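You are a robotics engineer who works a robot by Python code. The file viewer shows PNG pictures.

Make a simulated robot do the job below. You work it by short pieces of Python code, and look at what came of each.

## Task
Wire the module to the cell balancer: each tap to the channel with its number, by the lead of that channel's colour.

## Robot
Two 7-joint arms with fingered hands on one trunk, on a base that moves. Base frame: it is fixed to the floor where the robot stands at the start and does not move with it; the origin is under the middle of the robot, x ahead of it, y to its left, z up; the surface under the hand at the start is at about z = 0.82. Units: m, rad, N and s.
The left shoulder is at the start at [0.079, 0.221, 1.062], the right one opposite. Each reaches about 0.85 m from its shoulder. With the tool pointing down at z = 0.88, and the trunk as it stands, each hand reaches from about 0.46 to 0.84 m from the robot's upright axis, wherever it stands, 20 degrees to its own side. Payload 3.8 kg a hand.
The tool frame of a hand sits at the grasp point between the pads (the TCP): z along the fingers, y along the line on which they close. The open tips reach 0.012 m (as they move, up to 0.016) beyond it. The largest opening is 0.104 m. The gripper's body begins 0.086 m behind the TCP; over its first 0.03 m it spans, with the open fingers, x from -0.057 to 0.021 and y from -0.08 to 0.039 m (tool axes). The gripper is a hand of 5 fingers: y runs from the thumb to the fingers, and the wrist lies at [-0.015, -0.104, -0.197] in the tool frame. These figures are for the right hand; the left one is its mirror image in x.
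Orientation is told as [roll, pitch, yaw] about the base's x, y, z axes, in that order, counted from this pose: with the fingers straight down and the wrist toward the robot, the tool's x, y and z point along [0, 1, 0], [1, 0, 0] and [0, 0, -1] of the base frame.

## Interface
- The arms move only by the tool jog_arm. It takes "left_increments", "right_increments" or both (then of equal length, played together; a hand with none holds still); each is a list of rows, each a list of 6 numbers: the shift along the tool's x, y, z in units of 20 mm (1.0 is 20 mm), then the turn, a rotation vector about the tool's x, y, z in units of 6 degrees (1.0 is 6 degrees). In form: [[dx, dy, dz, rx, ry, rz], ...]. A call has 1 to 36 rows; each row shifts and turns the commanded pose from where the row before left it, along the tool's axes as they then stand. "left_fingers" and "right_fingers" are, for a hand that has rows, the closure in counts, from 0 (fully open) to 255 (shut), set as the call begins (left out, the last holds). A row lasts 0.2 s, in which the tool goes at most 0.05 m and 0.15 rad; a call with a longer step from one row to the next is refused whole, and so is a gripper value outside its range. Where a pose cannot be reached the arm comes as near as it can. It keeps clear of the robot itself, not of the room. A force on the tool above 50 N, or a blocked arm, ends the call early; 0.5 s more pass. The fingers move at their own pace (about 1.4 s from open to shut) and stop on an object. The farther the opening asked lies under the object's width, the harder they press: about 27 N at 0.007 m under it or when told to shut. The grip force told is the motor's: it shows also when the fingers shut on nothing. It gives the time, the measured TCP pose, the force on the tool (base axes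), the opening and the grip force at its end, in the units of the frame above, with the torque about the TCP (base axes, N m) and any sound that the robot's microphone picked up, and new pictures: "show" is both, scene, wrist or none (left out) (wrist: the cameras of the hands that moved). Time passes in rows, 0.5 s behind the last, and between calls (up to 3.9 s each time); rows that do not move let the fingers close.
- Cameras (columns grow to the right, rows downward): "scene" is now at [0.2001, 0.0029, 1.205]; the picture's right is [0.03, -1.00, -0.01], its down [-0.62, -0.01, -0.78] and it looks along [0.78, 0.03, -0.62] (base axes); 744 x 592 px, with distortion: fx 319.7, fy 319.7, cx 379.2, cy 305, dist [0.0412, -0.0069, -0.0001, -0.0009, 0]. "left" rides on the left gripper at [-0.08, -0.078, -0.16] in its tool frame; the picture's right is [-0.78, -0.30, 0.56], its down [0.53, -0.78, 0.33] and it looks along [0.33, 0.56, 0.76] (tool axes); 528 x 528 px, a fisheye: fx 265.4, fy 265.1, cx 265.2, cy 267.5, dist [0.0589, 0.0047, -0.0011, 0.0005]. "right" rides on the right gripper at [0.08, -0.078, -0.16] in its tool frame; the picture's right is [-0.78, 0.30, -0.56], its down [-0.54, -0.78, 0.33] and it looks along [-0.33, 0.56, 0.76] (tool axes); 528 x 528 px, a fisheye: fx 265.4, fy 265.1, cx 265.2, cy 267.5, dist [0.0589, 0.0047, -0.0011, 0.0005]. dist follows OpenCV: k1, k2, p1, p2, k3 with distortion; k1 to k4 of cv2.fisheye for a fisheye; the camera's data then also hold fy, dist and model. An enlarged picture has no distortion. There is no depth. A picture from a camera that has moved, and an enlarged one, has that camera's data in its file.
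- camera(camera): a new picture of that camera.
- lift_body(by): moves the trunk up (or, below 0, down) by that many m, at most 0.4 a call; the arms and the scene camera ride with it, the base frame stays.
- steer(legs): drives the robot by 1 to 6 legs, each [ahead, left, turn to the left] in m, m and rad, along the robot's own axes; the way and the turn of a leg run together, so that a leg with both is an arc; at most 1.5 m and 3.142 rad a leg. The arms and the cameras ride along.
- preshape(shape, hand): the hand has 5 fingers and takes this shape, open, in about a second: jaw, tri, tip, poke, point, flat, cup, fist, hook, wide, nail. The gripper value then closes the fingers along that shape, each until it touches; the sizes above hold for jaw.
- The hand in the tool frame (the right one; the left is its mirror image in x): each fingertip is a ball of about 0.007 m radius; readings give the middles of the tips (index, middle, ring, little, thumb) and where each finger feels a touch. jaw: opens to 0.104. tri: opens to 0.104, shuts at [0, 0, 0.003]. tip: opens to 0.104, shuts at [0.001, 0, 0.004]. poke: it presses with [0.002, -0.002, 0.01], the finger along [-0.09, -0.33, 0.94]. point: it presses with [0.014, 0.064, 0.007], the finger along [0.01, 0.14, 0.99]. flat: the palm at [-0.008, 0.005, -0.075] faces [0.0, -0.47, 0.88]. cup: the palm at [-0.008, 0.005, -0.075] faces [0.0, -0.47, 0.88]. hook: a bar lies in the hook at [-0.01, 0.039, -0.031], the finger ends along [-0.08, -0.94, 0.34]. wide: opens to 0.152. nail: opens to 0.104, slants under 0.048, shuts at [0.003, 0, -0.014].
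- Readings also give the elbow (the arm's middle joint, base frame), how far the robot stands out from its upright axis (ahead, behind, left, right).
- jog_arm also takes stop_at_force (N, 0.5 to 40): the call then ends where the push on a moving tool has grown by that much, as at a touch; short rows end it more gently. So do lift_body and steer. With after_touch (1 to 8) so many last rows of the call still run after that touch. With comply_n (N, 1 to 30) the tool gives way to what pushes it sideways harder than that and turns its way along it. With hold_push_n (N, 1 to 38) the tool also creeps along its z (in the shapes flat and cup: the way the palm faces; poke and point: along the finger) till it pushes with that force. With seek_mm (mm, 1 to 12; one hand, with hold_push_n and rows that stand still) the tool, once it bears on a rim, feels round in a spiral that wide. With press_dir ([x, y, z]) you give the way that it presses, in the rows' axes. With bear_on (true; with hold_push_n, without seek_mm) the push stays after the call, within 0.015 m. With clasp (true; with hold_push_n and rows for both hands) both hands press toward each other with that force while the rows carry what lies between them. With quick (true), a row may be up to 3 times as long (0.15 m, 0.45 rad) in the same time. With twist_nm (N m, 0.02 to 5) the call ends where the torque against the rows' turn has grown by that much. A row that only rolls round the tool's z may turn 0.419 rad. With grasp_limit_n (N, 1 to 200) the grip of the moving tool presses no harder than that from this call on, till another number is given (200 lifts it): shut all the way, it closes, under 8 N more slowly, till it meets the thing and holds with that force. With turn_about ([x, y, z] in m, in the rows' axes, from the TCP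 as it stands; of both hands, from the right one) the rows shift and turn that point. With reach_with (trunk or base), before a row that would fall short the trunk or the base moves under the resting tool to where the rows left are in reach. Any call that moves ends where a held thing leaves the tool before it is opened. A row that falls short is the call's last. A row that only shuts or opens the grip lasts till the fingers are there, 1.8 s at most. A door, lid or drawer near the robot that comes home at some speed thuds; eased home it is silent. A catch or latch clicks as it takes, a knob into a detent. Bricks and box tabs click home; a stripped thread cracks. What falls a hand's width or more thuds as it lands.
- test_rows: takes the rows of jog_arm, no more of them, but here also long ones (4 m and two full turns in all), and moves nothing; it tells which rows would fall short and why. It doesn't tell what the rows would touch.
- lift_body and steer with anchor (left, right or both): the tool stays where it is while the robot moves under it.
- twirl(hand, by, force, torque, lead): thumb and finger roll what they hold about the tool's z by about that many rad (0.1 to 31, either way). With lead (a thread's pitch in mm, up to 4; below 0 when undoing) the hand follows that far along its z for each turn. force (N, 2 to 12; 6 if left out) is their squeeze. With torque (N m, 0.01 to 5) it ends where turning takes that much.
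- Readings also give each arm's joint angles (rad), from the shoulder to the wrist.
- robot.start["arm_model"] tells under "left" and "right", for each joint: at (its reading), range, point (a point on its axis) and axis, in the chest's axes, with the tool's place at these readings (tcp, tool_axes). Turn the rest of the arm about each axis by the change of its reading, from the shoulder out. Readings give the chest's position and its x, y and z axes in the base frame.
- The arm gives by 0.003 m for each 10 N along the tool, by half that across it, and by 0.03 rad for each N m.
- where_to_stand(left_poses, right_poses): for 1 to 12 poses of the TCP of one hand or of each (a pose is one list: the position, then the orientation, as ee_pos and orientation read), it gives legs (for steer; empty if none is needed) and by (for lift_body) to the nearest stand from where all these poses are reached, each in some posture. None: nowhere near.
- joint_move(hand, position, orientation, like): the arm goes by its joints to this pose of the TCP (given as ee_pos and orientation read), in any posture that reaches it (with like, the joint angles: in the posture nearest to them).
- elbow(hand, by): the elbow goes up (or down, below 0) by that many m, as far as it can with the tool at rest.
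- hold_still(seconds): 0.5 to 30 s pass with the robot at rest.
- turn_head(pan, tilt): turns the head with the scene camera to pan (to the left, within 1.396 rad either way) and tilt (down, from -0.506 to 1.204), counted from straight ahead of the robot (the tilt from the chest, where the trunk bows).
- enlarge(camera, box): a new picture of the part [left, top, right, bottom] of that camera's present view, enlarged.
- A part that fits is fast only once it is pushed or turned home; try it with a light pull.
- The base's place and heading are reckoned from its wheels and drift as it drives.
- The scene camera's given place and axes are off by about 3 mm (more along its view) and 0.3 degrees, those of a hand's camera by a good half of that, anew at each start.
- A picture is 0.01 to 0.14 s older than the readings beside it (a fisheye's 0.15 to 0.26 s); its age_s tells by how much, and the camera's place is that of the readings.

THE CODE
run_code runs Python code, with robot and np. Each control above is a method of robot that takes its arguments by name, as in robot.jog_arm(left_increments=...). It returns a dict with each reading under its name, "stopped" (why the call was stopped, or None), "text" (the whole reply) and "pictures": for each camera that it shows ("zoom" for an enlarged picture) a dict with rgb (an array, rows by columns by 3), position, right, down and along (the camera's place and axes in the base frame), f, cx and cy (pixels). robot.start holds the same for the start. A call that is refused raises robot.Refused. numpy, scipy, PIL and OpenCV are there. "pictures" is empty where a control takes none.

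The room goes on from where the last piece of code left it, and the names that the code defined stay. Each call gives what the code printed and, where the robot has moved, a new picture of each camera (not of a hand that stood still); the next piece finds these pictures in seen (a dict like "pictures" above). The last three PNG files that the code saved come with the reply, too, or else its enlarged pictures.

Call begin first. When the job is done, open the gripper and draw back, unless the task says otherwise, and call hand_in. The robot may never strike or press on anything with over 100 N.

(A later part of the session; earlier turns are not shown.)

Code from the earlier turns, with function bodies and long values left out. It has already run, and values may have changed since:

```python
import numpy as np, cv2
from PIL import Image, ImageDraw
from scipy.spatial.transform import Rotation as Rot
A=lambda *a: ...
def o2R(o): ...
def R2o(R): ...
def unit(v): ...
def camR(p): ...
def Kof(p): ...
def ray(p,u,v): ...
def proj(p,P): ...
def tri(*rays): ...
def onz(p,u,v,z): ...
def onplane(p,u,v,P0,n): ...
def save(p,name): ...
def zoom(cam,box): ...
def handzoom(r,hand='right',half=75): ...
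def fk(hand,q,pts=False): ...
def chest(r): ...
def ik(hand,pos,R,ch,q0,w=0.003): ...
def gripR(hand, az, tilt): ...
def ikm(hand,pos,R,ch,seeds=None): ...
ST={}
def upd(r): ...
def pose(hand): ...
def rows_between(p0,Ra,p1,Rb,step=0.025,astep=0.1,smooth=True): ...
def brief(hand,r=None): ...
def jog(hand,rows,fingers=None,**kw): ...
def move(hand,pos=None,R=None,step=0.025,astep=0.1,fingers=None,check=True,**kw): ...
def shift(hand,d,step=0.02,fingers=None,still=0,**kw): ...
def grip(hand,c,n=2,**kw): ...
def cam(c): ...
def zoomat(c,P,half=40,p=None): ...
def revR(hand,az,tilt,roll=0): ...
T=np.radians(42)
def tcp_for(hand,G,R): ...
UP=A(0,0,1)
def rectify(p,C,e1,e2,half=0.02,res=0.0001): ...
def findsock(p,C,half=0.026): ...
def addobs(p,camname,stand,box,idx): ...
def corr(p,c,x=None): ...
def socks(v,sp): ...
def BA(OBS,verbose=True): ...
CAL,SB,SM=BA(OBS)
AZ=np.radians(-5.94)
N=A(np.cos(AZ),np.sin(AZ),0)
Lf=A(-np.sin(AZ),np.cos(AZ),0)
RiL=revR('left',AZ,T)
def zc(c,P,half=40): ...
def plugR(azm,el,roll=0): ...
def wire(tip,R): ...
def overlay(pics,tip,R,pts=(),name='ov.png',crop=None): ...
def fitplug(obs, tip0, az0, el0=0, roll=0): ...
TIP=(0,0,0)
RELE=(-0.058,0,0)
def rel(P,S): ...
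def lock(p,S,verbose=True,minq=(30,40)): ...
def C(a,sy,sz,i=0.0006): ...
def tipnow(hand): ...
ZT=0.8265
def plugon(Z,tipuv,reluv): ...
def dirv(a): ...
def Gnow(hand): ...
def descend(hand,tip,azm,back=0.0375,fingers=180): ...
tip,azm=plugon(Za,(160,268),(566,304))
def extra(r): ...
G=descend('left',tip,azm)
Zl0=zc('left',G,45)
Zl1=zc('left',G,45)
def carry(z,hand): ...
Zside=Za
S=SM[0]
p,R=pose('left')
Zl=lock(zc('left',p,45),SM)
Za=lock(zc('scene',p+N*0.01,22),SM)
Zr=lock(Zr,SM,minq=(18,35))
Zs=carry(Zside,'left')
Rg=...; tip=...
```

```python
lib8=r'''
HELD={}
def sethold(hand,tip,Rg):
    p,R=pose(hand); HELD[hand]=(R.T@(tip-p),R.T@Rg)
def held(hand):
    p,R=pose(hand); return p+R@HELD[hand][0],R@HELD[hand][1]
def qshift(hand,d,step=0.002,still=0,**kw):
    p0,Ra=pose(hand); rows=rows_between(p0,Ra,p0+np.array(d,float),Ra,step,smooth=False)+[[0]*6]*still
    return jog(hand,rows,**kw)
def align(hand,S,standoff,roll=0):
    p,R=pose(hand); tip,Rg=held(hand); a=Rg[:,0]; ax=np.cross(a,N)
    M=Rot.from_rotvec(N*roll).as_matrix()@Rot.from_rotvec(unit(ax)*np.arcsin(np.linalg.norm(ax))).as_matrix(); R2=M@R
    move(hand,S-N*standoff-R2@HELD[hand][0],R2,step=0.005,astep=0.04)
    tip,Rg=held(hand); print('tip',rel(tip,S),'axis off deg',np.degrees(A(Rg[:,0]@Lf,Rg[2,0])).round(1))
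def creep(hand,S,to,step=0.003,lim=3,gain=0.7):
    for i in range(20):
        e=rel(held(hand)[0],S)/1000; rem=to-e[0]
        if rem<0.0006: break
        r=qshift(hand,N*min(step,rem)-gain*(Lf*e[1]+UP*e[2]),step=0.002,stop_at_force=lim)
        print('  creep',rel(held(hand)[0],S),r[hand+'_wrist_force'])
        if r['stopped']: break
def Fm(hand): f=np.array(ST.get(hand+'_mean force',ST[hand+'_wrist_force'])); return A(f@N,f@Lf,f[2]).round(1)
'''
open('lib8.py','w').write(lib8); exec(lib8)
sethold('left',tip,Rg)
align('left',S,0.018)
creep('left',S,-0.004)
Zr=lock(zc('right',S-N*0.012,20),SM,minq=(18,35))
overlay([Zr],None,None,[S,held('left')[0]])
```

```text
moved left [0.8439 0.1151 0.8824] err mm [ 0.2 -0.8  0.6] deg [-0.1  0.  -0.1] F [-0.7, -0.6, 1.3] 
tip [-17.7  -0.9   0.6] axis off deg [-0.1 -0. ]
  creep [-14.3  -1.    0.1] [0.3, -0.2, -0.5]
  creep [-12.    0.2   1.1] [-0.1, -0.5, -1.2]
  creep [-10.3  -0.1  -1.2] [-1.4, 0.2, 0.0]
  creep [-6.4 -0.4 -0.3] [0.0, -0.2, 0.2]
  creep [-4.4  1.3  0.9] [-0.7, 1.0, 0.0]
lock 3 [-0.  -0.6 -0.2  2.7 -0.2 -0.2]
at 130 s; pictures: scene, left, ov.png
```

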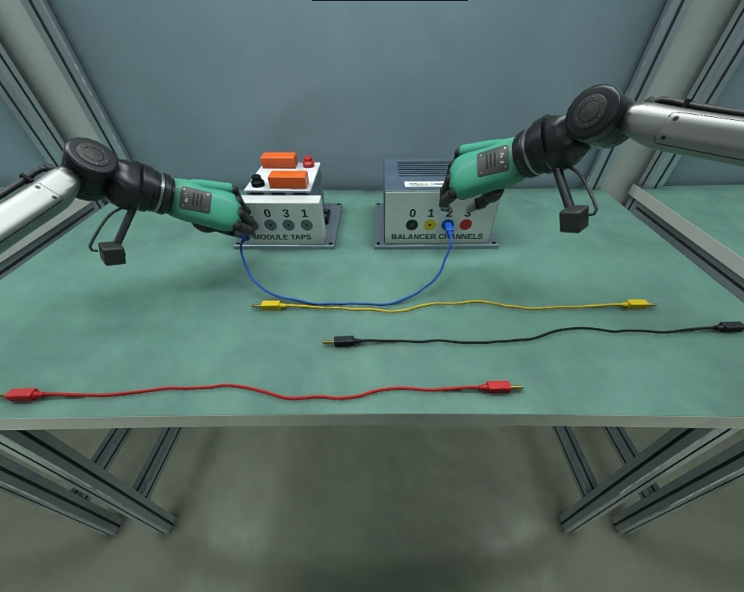

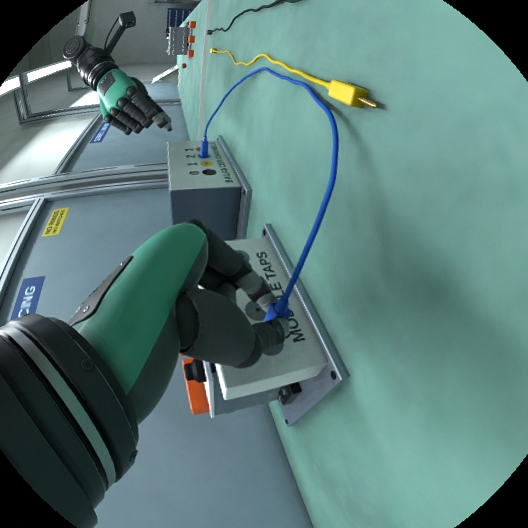

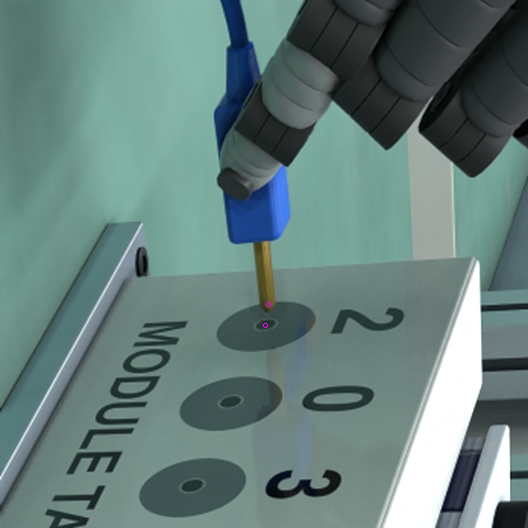

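```python
qshift('left',N*0.001-UP*0.0004-Lf*0.0005,step=0.001)
qshift('left',N*0.008,step=0.001,stop_at_force=4,still=3); print(rel(held('left')[0],S),Fm('left'))
Zr=lock(zc('right',S-N*0.012,20),SM[1:],minq=(18,35))
overlay([Zr],None,None,[S,held('left')[0]])
```

```text
>> stopped in row 7 (left hand): the force on the tool changed by as much as was asked; the commanded pose now lies on the row's line, as far along as the tool got | STOP stopped in row 7 (left hand): the force on the tool changed by as much as was asked; the commanded pose now lies on the row's line, as far along as the tool got
[ 0.7 -0.6  0.1] [-0.2  0.2  0.1]
lock 2 [-0.1 -0.4 -0.2  2.4 -0.6 -0.5]
at 132 s; pictures: scene, left, ov.png
```

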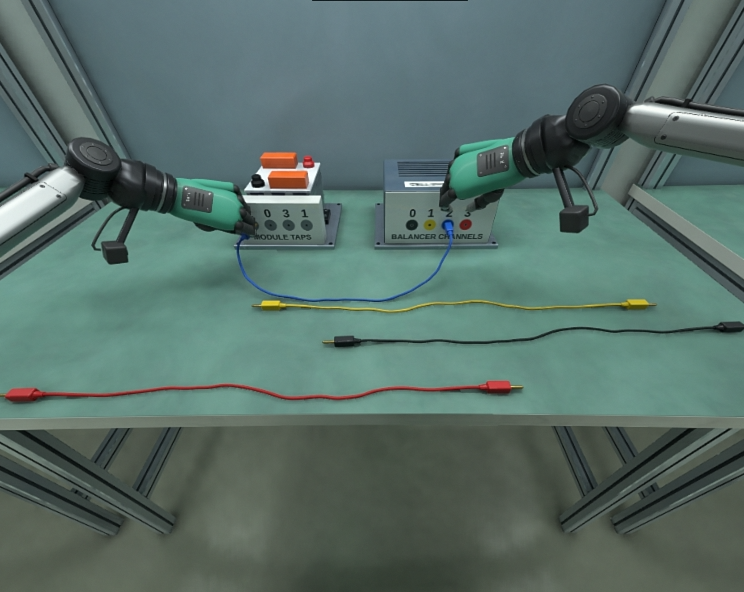

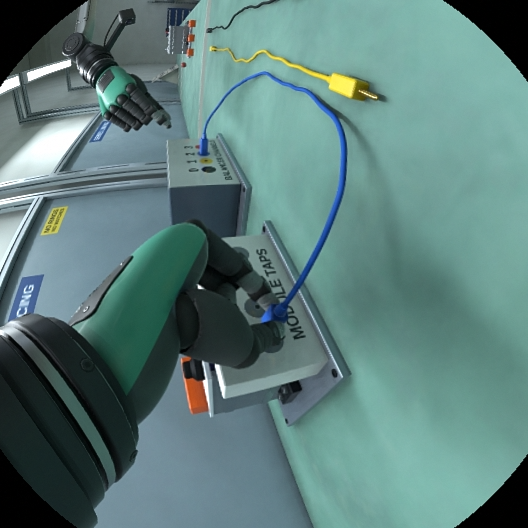

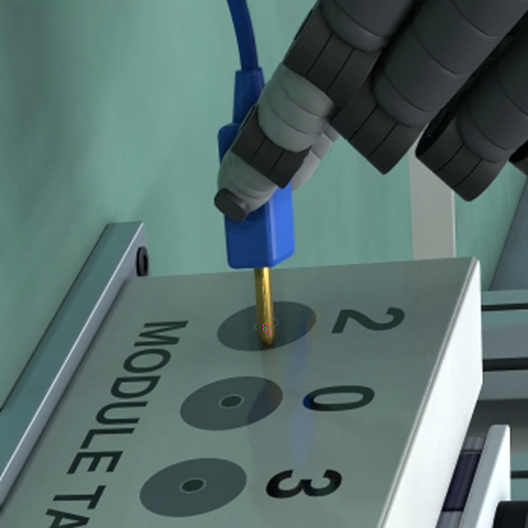

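```python
print(ST['left_fingertips'],ST.get('left_touch'),ST['left_grip_force'],ST['left_opening'])
qshift('left',-N*0.012,step=0.003,still=3); print(rel(held('left')[0],S),Fm('left'))
print(ST['left_fingertips'],ST.get('left_touch'),ST['left_grip_force'],ST['left_opening'])
p,R=pose('left')
Zr=lock(zc('right',S-N*0.022,22),SM,minq=(18,35)); Zl=lock(zc('left',p,45),SM); Za=lock(zc('scene',p+N*0.02,26),SM)
```

```text
[[-0.0017, 0.0111, 0.0043], [0.0083, -0.0018, -0.0587], [0.0251, -0.0044, -0.0663], [0.0374, -0.006, -0.0708], [0.0023, -0.0101, 0.0029]] [[0.0, 0.0066, 0.0047], None, None, None, [0.0015, -0.006, 0.0031]] 26.7 0.0054
[-10.8   1.   -1.7] [ 0.1  0.2 -0.1]
[[-0.0009, 0.0104, 0.0035], [0.0083, -0.0018, -0.0587], [0.0251, -0.0044, -0.0663], [0.0374, -0.006, -0.0708], [-0.0053, -0.0114, 0.003]] [[-0.0021, 0.0068, 0.0038], None, None, None, [-0.0045, -0.0059, 0.0027]] 26.9 0.0054
lock 2 [-0.1 -0.4 -0.2  2.7 -0.3 -0.4]
lock 1 [ 0.2 -0.   0.   0.1  0.4 -0.1]
lock 1 [-0.  -0.  -0.   0.2 -0.   0. ]
at 134 s; pictures: scene, left, 217_zoom.png, 219_zoom.png, 221_zoom.png
```

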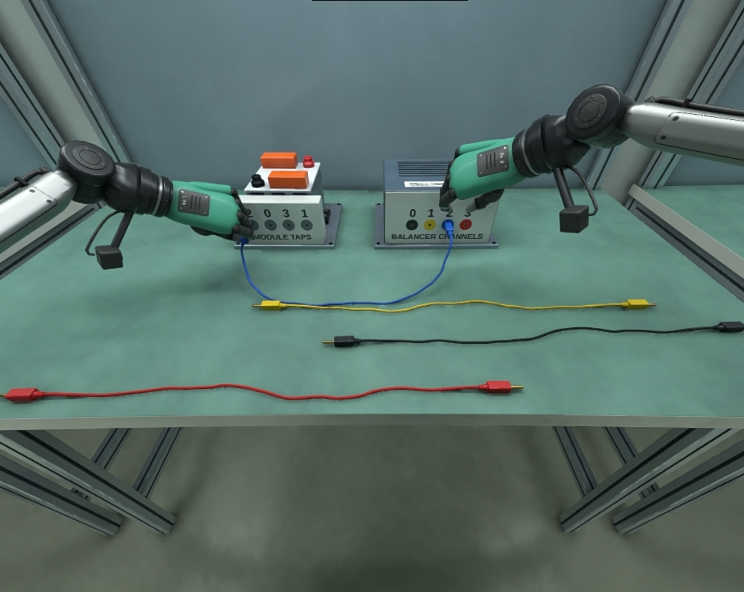

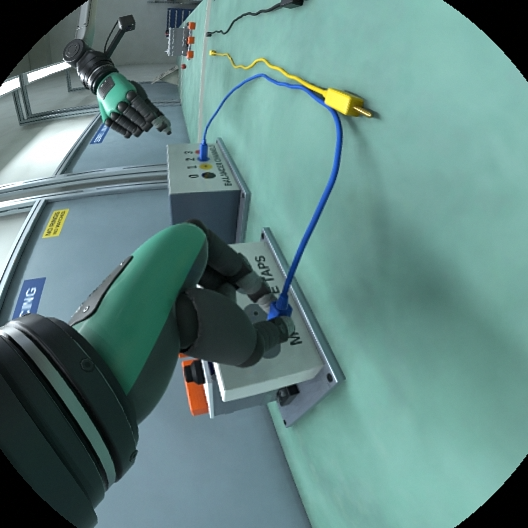

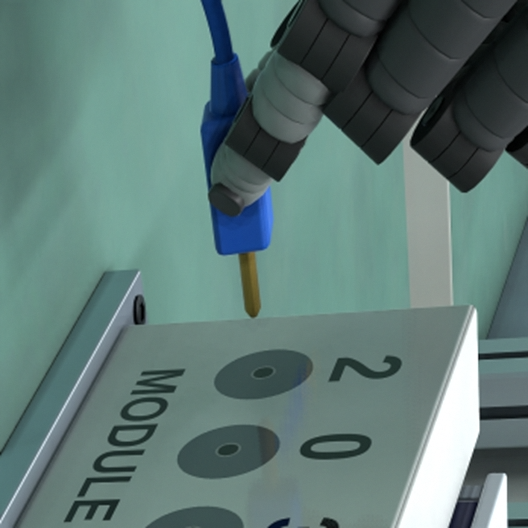

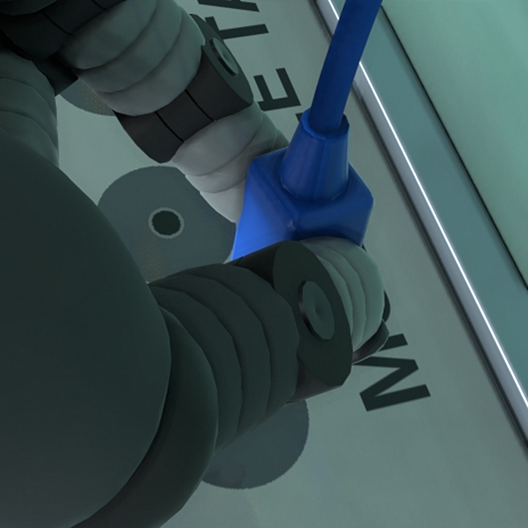

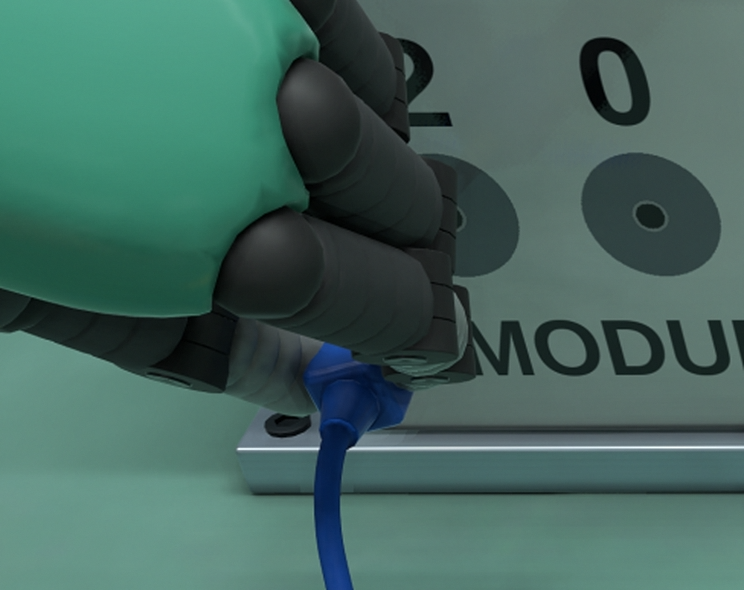

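```python
for i in range(3):
    r=jog('left',[[0]*6]*4,255,grasp_limit_n=10)
    print(ST['left_fingertips'][0],ST['left_fingertips'][4],ST.get('left_touch'),ST['left_grip_force'],ST['left_opening'])
p,R=pose('left')
Zr=lock(zc('right',S-N*0.022,22),SM,minq=(18,35)); Zl=lock(zc('left',p,45),SM); Za=lock(zc('scene',p+N*0.02,26),SM)
```

```text
[-0.0022, 0.01, 0.0046] [-0.0022, -0.0119, 0.0026] [[-0.0023, 0.006, 0.0032], None, None, None, [-0.0012, -0.0067, 0.0024]] 10.5 0.0068
[-0.0004, 0.0099, 0.0033] [-0.0022, -0.0119, 0.0026] [[-0.0005, 0.0064, 0.0045], None, None, None, [-0.0013, -0.0069, 0.0033]] 10.4 0.0068
[-0.0004, 0.0099, 0.0033] [-0.0022, -0.0119, 0.0026] [[-0.0009, 0.006, 0.0048], None, None, None, [-0.0014, -0.0072, 0.0031]] 9.9 0.0068
lock 2 [-0.1 -0.4 -0.2  2.7 -0.2 -0.4]
lock 1 [ 0.2 -0.   0.   0.1  0.4 -0.1]
lock 1 [-0.  -0.  -0.   0.1 -0.1 -0. ]
at 137 s; pictures: scene, 227_zoom.png, 229_zoom.png, 231_zoom.png
```

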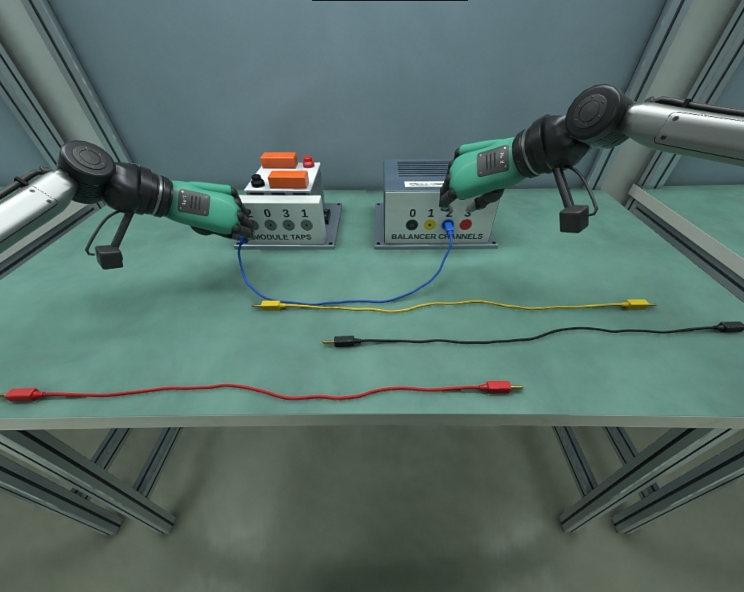

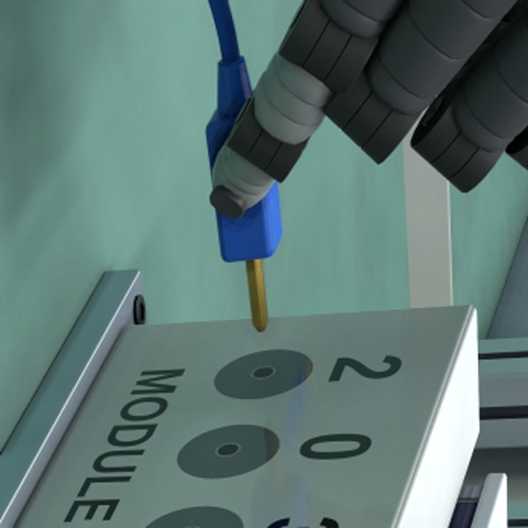

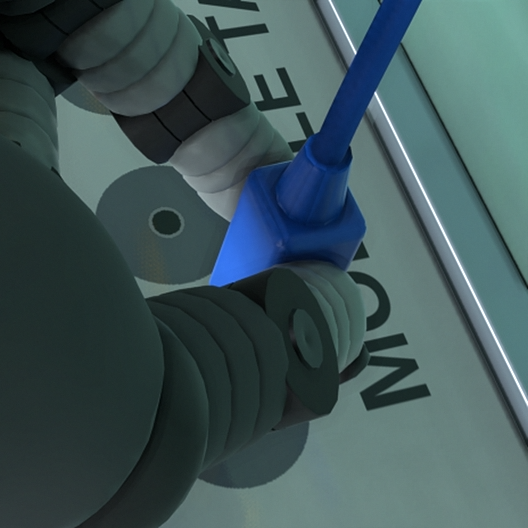

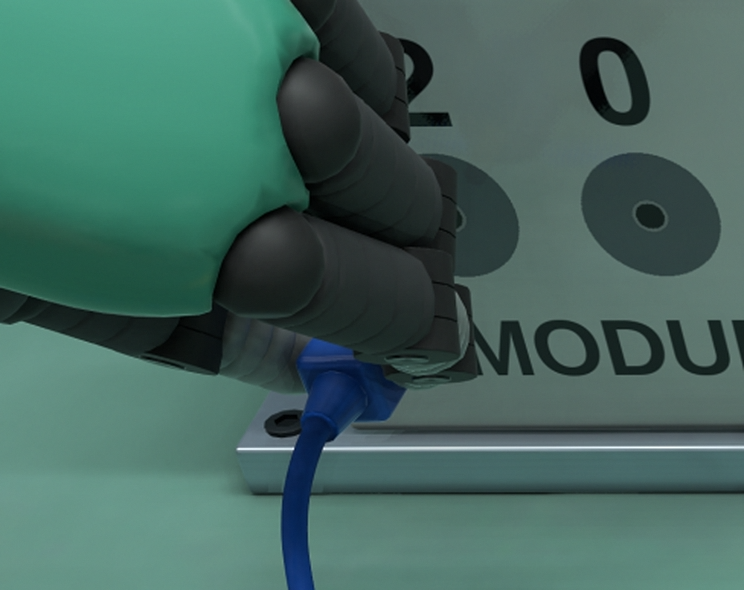

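```python
obs1=[(Zr,TIP,(261,332)),(Zr,RELE,(232,62)),(Zl,RELE,(328,151)),(Za,RELE,(318,427))]
tip,Rg=fitplug(obs1,S-N*0.012,AZ); print(rel(tip,S))
VR_far=pose('right')
move('right',[0.775,-0.11,0.935],revR('right',np.radians(-32),T))
print(ST['left_fingertips'][0],ST['left_fingertips'][4])
Zr2=lock(zc('right',S-N*0.022,24),SM,minq=(18,35))
overlay([Zr2],None,None,[S,tip])
```

```text
fit tip [0.8892 0.1081 0.8765] az -9.3 el 1.3 res [-0.  -0.  -1.9 -1.3 -0.4  0.6  0.5 -0.9]
[-11.   -2.    1.2]
  moved right [ 0.7736 -0.1089  0.9343] err mm [-1.4  1.1 -0.7] deg [-0.2  0.   0. ] F [-0.4, 0.5, 0.5] 
[-0.0007, 0.0113, 0.0034] [-0.0011, -0.0117, 0.0029]
lock 1 [-0.2  0.1  0.1 -0.6 -0.7 -0.3]
at 140 s; pictures: scene, right, ov.png
```

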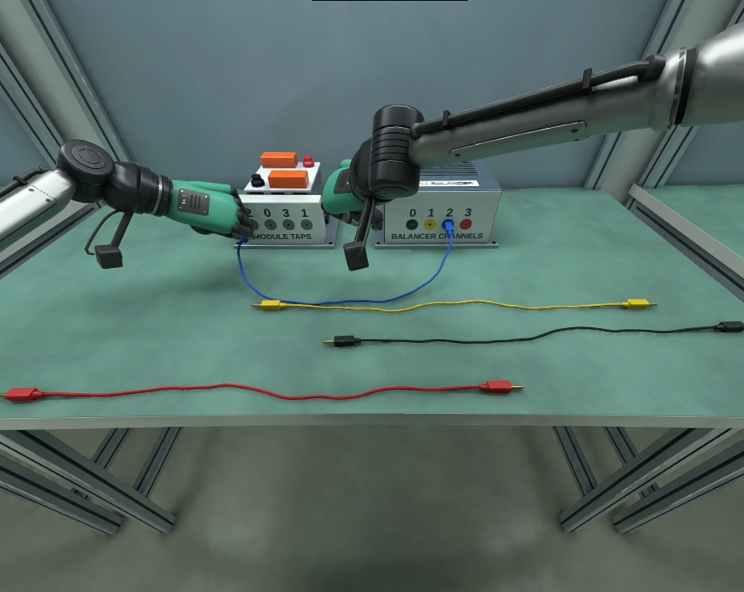

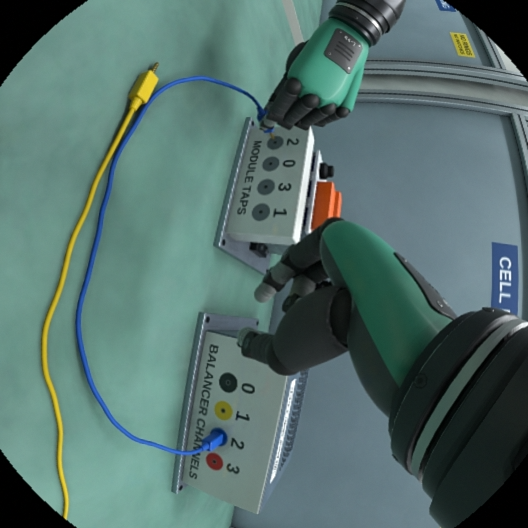

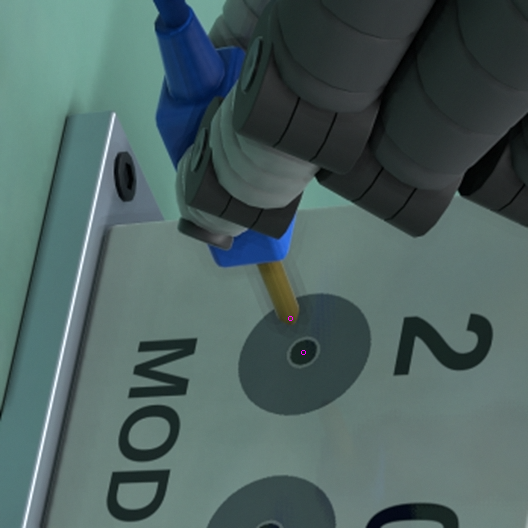

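```python
tip,Rg=fitplug(obs1+[(Zr2,TIP,(291,321)),(Zr2,RELE,(173,21))],S-N*0.012,AZ); print(rel(tip,S))
sethold('left',tip,Rg)
align('left',S,0.009)
qshift('left',N*0.005,step=0.001,stop_at_force=2.5); print(rel(held('left')[0],S))
Zr2=lock(zc('right',S-N*0.015,22),SM,minq=(18,35))
overlay([Zr2],None,None,[S,S-N*0.004,S-N*0.018],name='ov.png'); print(proj(Zr2,[S,S-N*0.004,S+Lf*0.001,S+UP*0.001,held('left')[0]]))
```

```text
fit tip [0.8892 0.1078 0.8766] az -9.5 el 1.4 res [ 0.3  0.9 -1.7 -0.8 -1.   0.7  0.9 -1.4 -0.2 -0.3 -1.3 -1. ]
[-11.   -2.3   1.4]
  moved left [0.8529 0.1145 0.8802] err mm [ 0.1 -1.2  0.2] deg [-0.1 -0.1 -0.1] F [0.0, 1.0, -1.0] 
tip [-8.8 -1.3  0.2] axis off deg [-0.1  0.1]
[-4.6 -0.5  0.5]
lock 2 [-0.1  0.5 -0.3  0.2 -0.1 -0.6]
[[288.6617 325.666 ]
 [282.3276 310.0952]
 [289.6416 320.6452]
 [294.029  325.3364]
 [283.8585 310.4682]]
at 142 s; pictures: scene, left, ov.png
```

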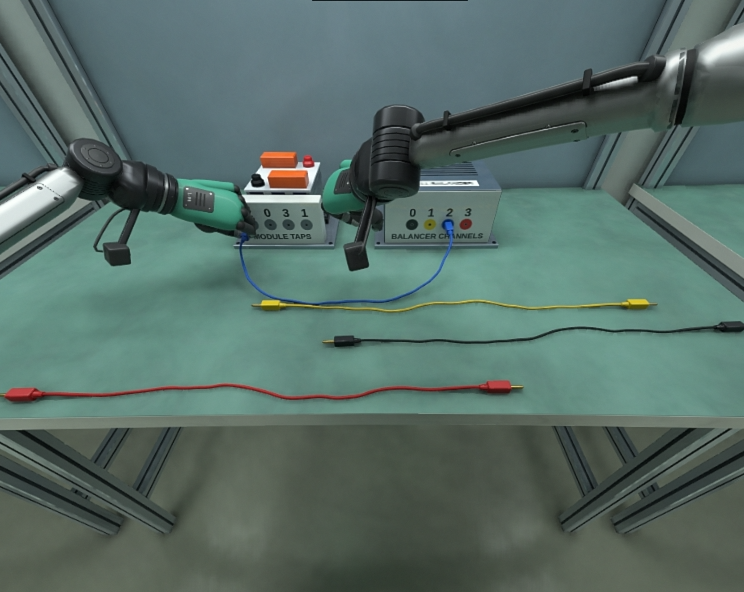

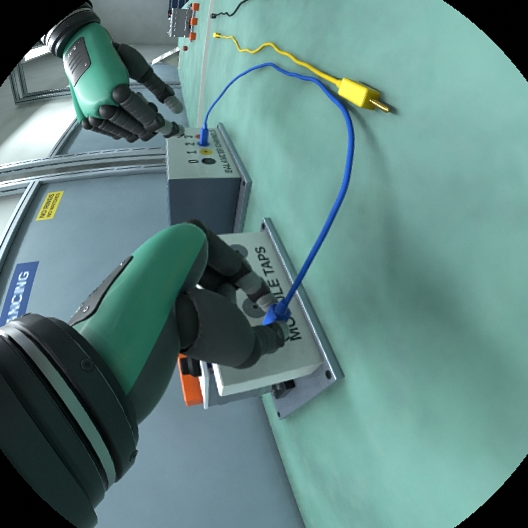

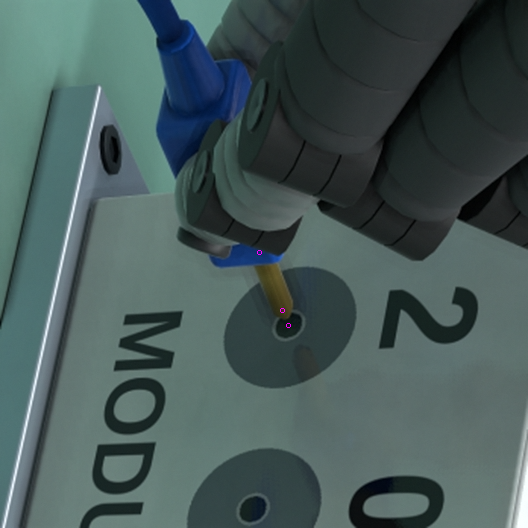

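```python
def look(viewer,S,SS,st,half=16,name='ov.png'):
    z=lock(zc(viewer,S-N*0.008,half+8),SS,minq=(18,35)); u,v=proj(z,S-N*0.004); k=4; w=66
    u0=int(round(u))-w; v0=int(round(v))-w
    crop=np.array(Image.fromarray(z['rgb']).crop((u0,v0,u0+2*w,v0+2*w)).resize((2*w*k,2*w*k),Image.BICUBIC)).astype(np.float32)
    crop=np.clip((crop/max(np.percentile(crop,99),1))**0.8*255,0,255).astype(np.uint8)
    q=dict(z); q['rgb']=crop; q['f']=z['f']*k; q['cx']=(z['cx']-u0+0.5)*k-0.5; q['cy']=(z['cy']-v0+0.5)*k-0.5
    overlay([z,q],None,None,[S,S-N*st,S-N*0.012],name=name)
    print('hole',proj(q,S).round(0),'on-axis at standoff',proj(q,S-N*st).round(0),'per mm fwd,left,up',((proj(q,[S+N*0.001,S+Lf*0.001,S+UP*0.001])-proj(q,S))).round(1).tolist())
    return q
qshift('left',N*0.0015+Lf*0.001-UP*0.0006,step=0.001,stop_at_force=2.5); print(rel(held('left')[0],S))
Q=look('right',S,SM[1:],0.0025)
```

```text
[-2.9 -0.1  0.2]
lock 1 [-0.2  0.2  0.1 -1.  -0.6 -0.2]
hole [291. 328.] on-axis at standoff [275. 289.] per mm fwd,left,up [[6.3, 15.4], [3.9, -20.1], [21.5, -1.3]]
at 143 s; pictures: scene, ov.png
```

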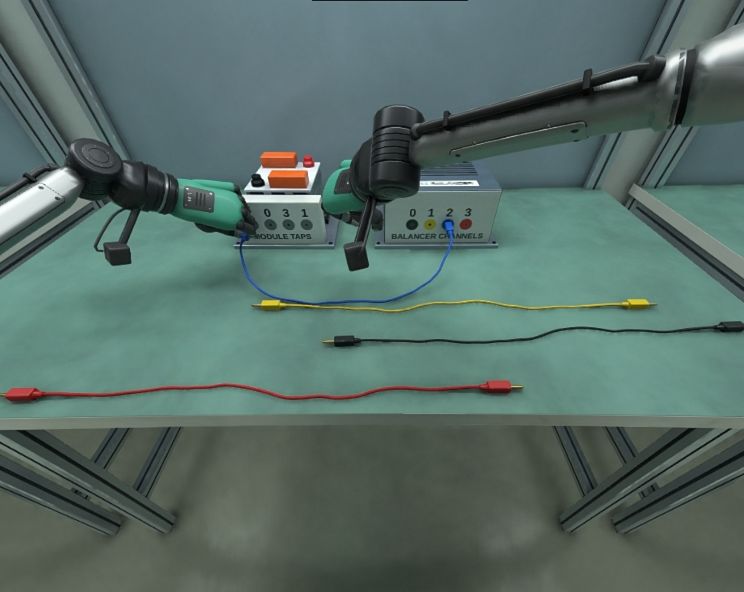

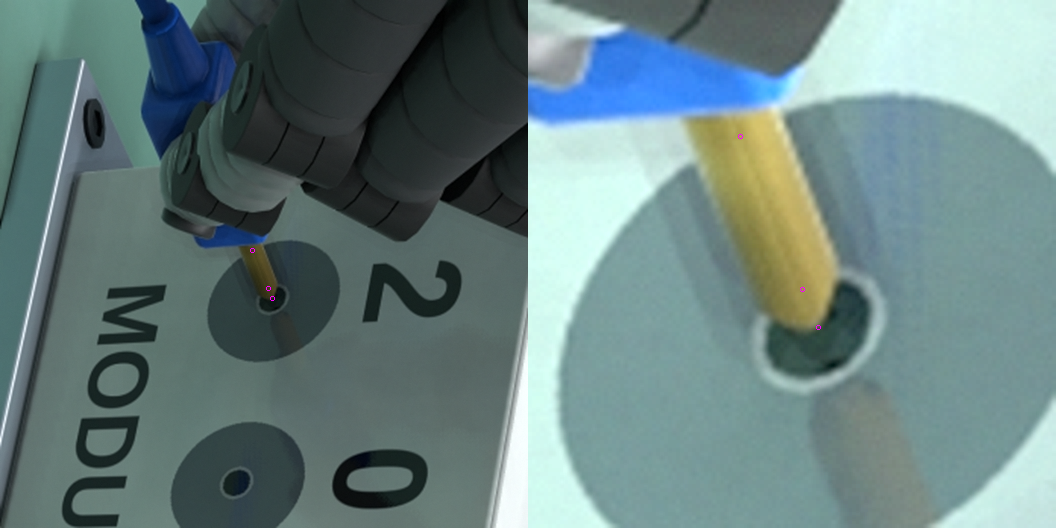

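```python
qshift('left',N*0.0005+Lf*0.0008,step=0.001,stop_at_force=2.5); print(rel(held('left')[0],S))
qshift('left',N*0.007,step=0.0007,stop_at_force=3,still=3); print(rel(held('left')[0],S),Fm('left'),ST['left_fingertips'][0],ST['left_fingertips'][4])
Q=look('right',S,SM[1:],0.0)
```

```text
[-2.9  1.7  0.2]
[ 5.4  0.3 -0.5] [-0.9 -0.1 -0.3] [-0.0007, 0.0113, 0.0034] [0.0001, -0.0117, 0.0027]
lock 1 [-0.1  0.1  0.1 -0.7 -0.5 -0.2]
hole [292. 328.] on-axis at standoff [292. 328.] per mm fwd,left,up [[6.3, 15.4], [3.9, -20.1], [21.5, -1.3]]
at 147 s; pictures: scene, left, ov.png
```

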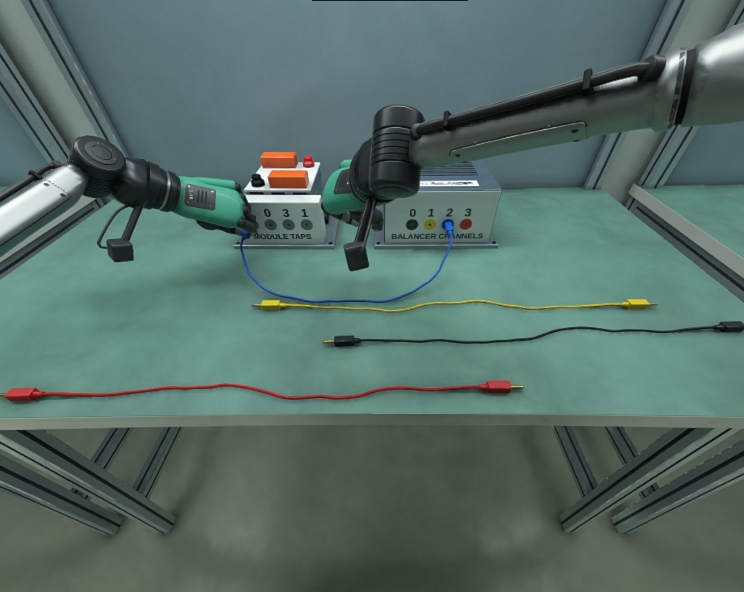

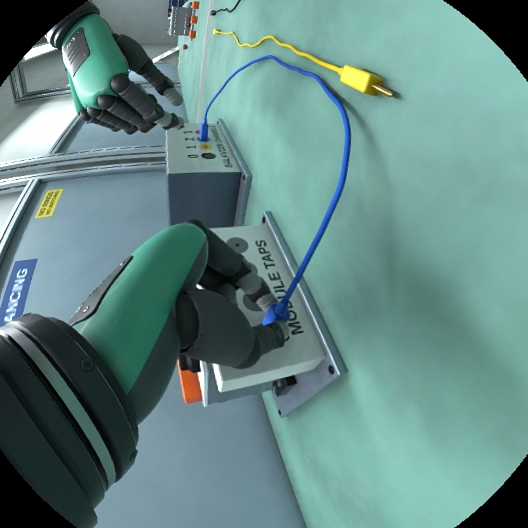

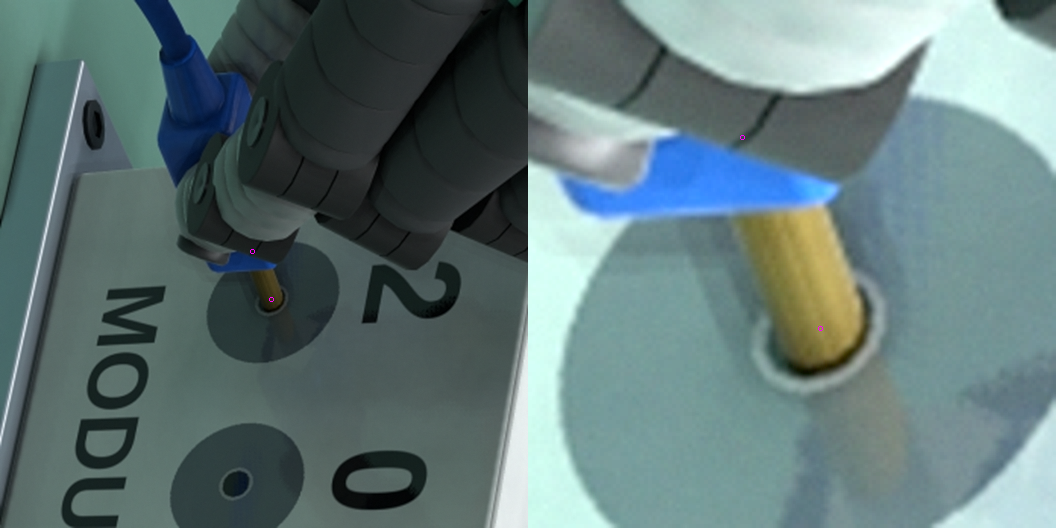

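```python
def tips(hand): return ST[hand+'_fingertips'][0],ST[hand+'_fingertips'][4],ST[hand+'_grip_force']
qshift('left',N*0.005,step=0.001,stop_at_force=10,still=2,fingers=255,grasp_limit_n=18); print(rel(held('left')[0],S),Fm('left'),tips('left'))
for i in range(6):
    r=qshift('left',N*(0.005 if i==0 else 0.002),step=0.001,stop_at_force=10,still=2); print(rel(held('left')[0],S),Fm('left'),tips('left'))
    if r['stopped'] or Fm('left')[0]<-9.5 or rel(held('left')[0],S)[0]>20.5: break
Zr=lock(zc('right',S-N*0.015,24),SM[1:],minq=(18,35))
overlay([Zr],S+N*0.018,plugR(AZ,0))
```

```text
[8.  0.2 1.8] [-3.  -0.2 -0.1] ([-0.001, 0.0105, 0.004], [-0.0005, -0.0107, 0.0027], 17.7)
[12.5  0.2 -0.4] [-4.9  0.3  0.4] ([-0.001, 0.0105, 0.004], [-0.0005, -0.0107, 0.0027], 18.3)
[13.2 -0.5  2. ] [-6.6 -0.4  0.5] ([-0.001, 0.0105, 0.004], [-0.0005, -0.0107, 0.0027], 18.4)
[15.1 -0.9  0.5] [-9.5 -0.7  0.6] ([-0.001, 0.0105, 0.004], [-0.0005, -0.0107, 0.0027], 17.6)
  >> heard: snap
[18.   1.3 -0.3] [-8.  -0.2  1. ] ([-0.001, 0.0105, 0.004], [-0.0005, -0.0107, 0.0027], 18.1)
[19.3 -1.2  0.8] [-9.8 -0.7  0.3] ([-0.001, 0.0105, 0.004], [-0.0005, -0.0107, 0.0027], 17.5)
lock: no socket
at 154 s; pictures: scene, left, ov.png
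```

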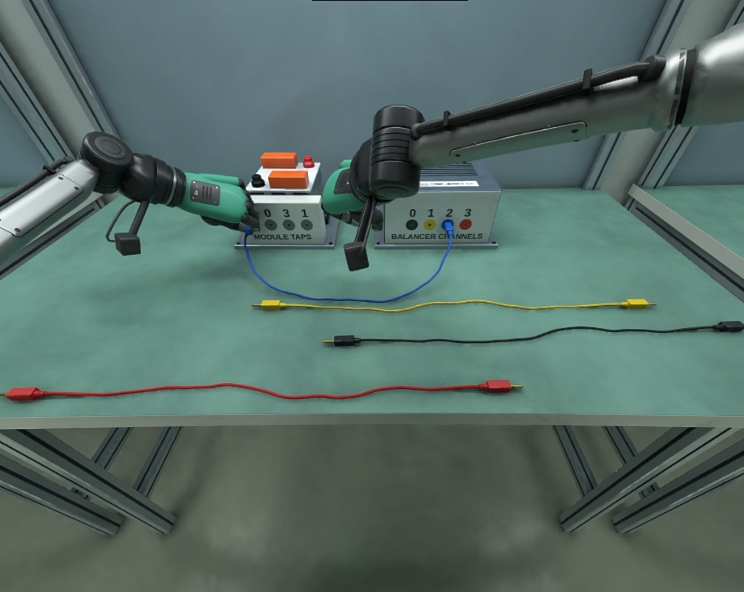

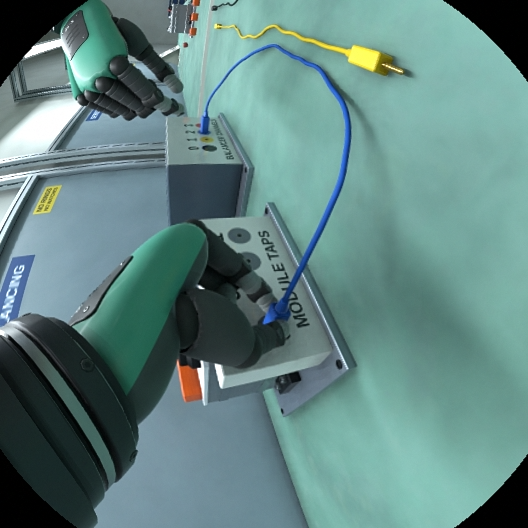

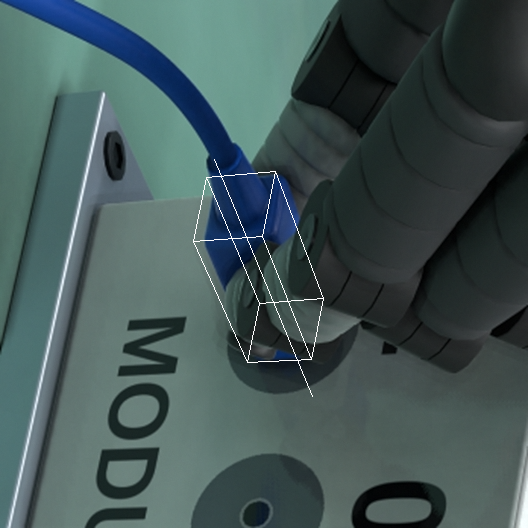

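```python
lib9=r'''
def tips(hand): return ST[hand+'_fingertips'][0],ST[hand+'_fingertips'][4],ST[hand+'_grip_force']
def tug(hand,S):
    for i in range(12):
        f=Fm(hand)[0]
        qshift(hand,-N*(0.002 if f<-4 else 0.001),step=0.001,still=3); f=Fm(hand)[0]
        if f>1.8: break
    print('pull',rel(held(hand)[0],S),Fm(hand))
    for i in range(8):
        qshift(hand,N*(0.002 if i==0 else 0.001),step=0.001,still=3); f=Fm(hand)[0]
        if f<-2.5: break
    print('reseat',rel(held(hand)[0],S),Fm(hand))
def letgo(hand,c=200):
    jog(hand,[[0]*6]*4,c); print('open',ST[hand+'_opening'],Fm(hand),ST.get(hand+'_touch'))
    qshift(hand,UP*0.016-N*0.008,step=0.003,stop_at_force=5); print(ST[hand+'_wrist_force'])
    qshift(hand,UP*0.05-N*0.04,step=0.012)
'''
open('lib9.py','w').write(lib9); exec(lib9)
def upd(r):
    for k in [k for k in ST if k.endswith('_touch') or k.endswith('mean force')]: ST.pop(k)
    ST.update({k:v for k,v in r.items() if k!='pictures'}); return r
tug('left',S); letgo('left')
Zr=lock(zc('right',S-N*0.005,26),SM[1:],minq=(18,35)); Za=lock(zc('scene',S-N*0.015-Lf*0.01,25),SM[1:])
overlay([Zr,Za],S+N*0.018,plugR(AZ,0))
```

```text
pull [18.2 -0.2 -1.1] [ 2.  -0.2  1.2]
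reseat [18.   0.7 -0.2] [-3.2  0.   0.8]
open 0.0209 [-0.9  0.   0.3] None
[-0.4, -0.1, 0.6]
lock 1 [-0.5 -0.2 -0.1  0.9 -2.  -0.9]
lock 1 [-0.  -0.  -0.   0.2 -0.1  0. ]
at 166 s; pictures: scene, left, ov.png
```

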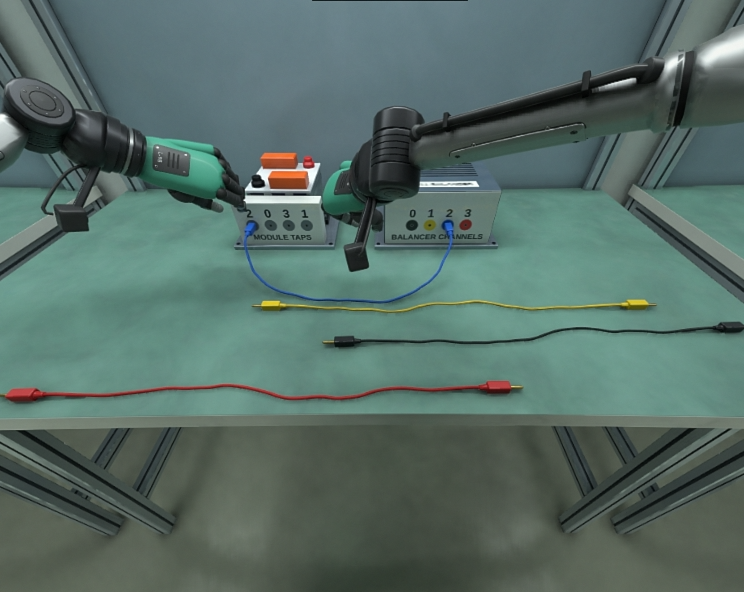

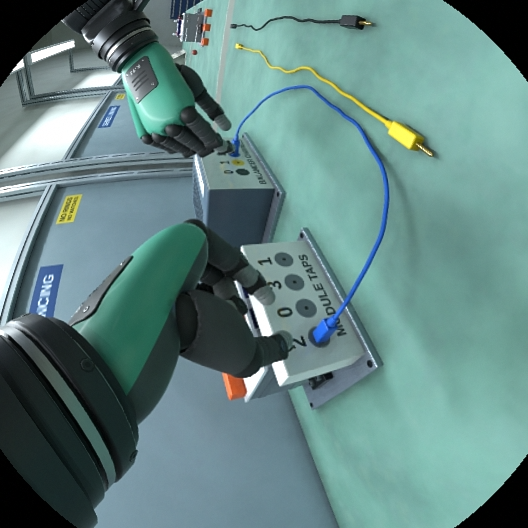

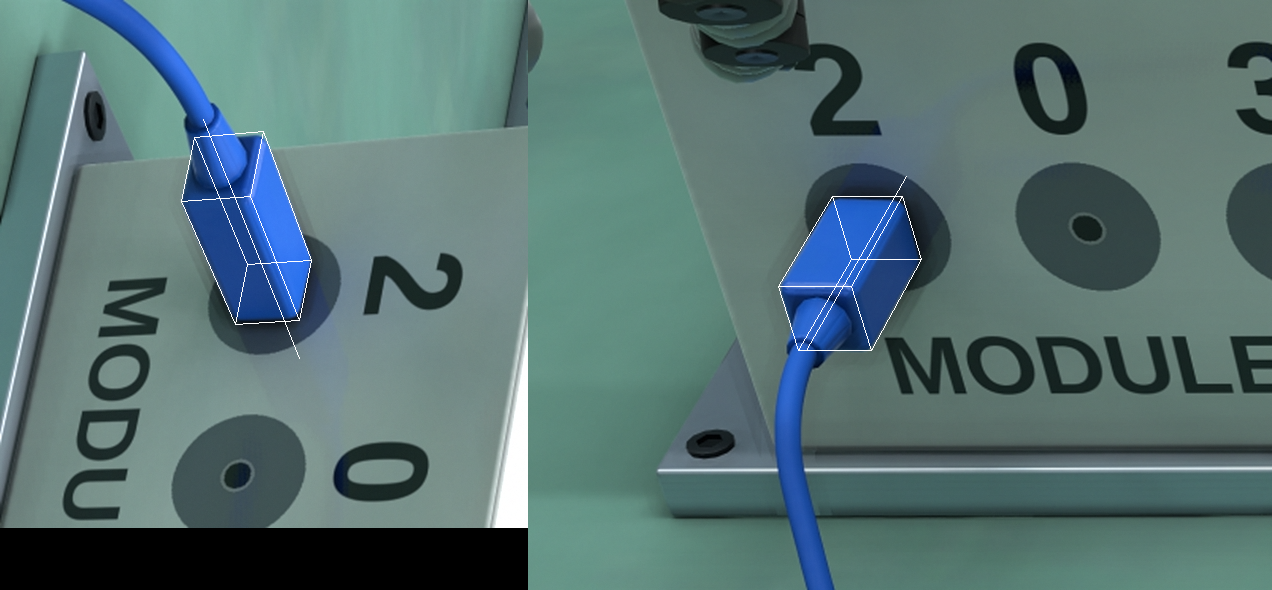

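```python
P=onz(corr(seen['scene'],'scene'),637,302,ZT); print(P)
Za=zc('scene',P,24)
```

```text
[ 0.6517 -0.5563  0.8265]
at 166 s; pictures: 276_zoom.png
```

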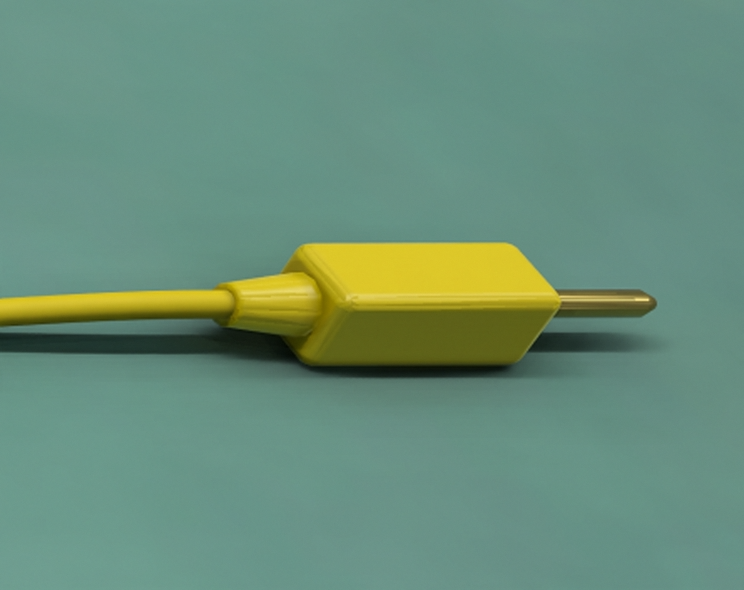

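```python
tip,azm=plugon(Za,(657,303),(227,305))
Rp=revR('right',azm,T); G=tip-dirv(azm)*0.0375
move('right',[0.72,-0.2,0.98],revR('right',np.radians(-45),T),fingers=180)
move('right',tcp_for('right',G+UP*0.10,Rp),Rp)
move('right',tcp_for('right',G+UP*0.03,Rp),Rp)
print(ST['right_joint angles'])
Zl=zc('right',G,45); Za2=zc('scene',G+UP*0.01,28)
overlay([Zl,Za2],tip,plugR(azm,0))
```

```text
plug tip [ 0.6422 -0.5834  0.8265] az -95.8 len 58.5
  moved right [ 0.7185 -0.2002  0.9803] err mm [-1.5 -0.2  0.3] deg [ 0.2  0.2 -0. ] F [0.3, -0.7, -0.3] 
  moved right [ 0.6462 -0.5432  0.9291] err mm [ 0.   0.8 -0.3] deg [ 0.1 -0.  -0.1] F [-0.3, 0.4, -0.3] 
  moved right [ 0.646  -0.5443  0.8601] err mm [-0.2 -0.3  0.7] deg [ 0.1  0.1 -0.1] F [1.1, -0.5, -0.2] 
[2.204, 1.107, -2.164, 1.836, 0.696, -1.26, 0.71]
at 174 s; pictures: scene, right, ov.png
```

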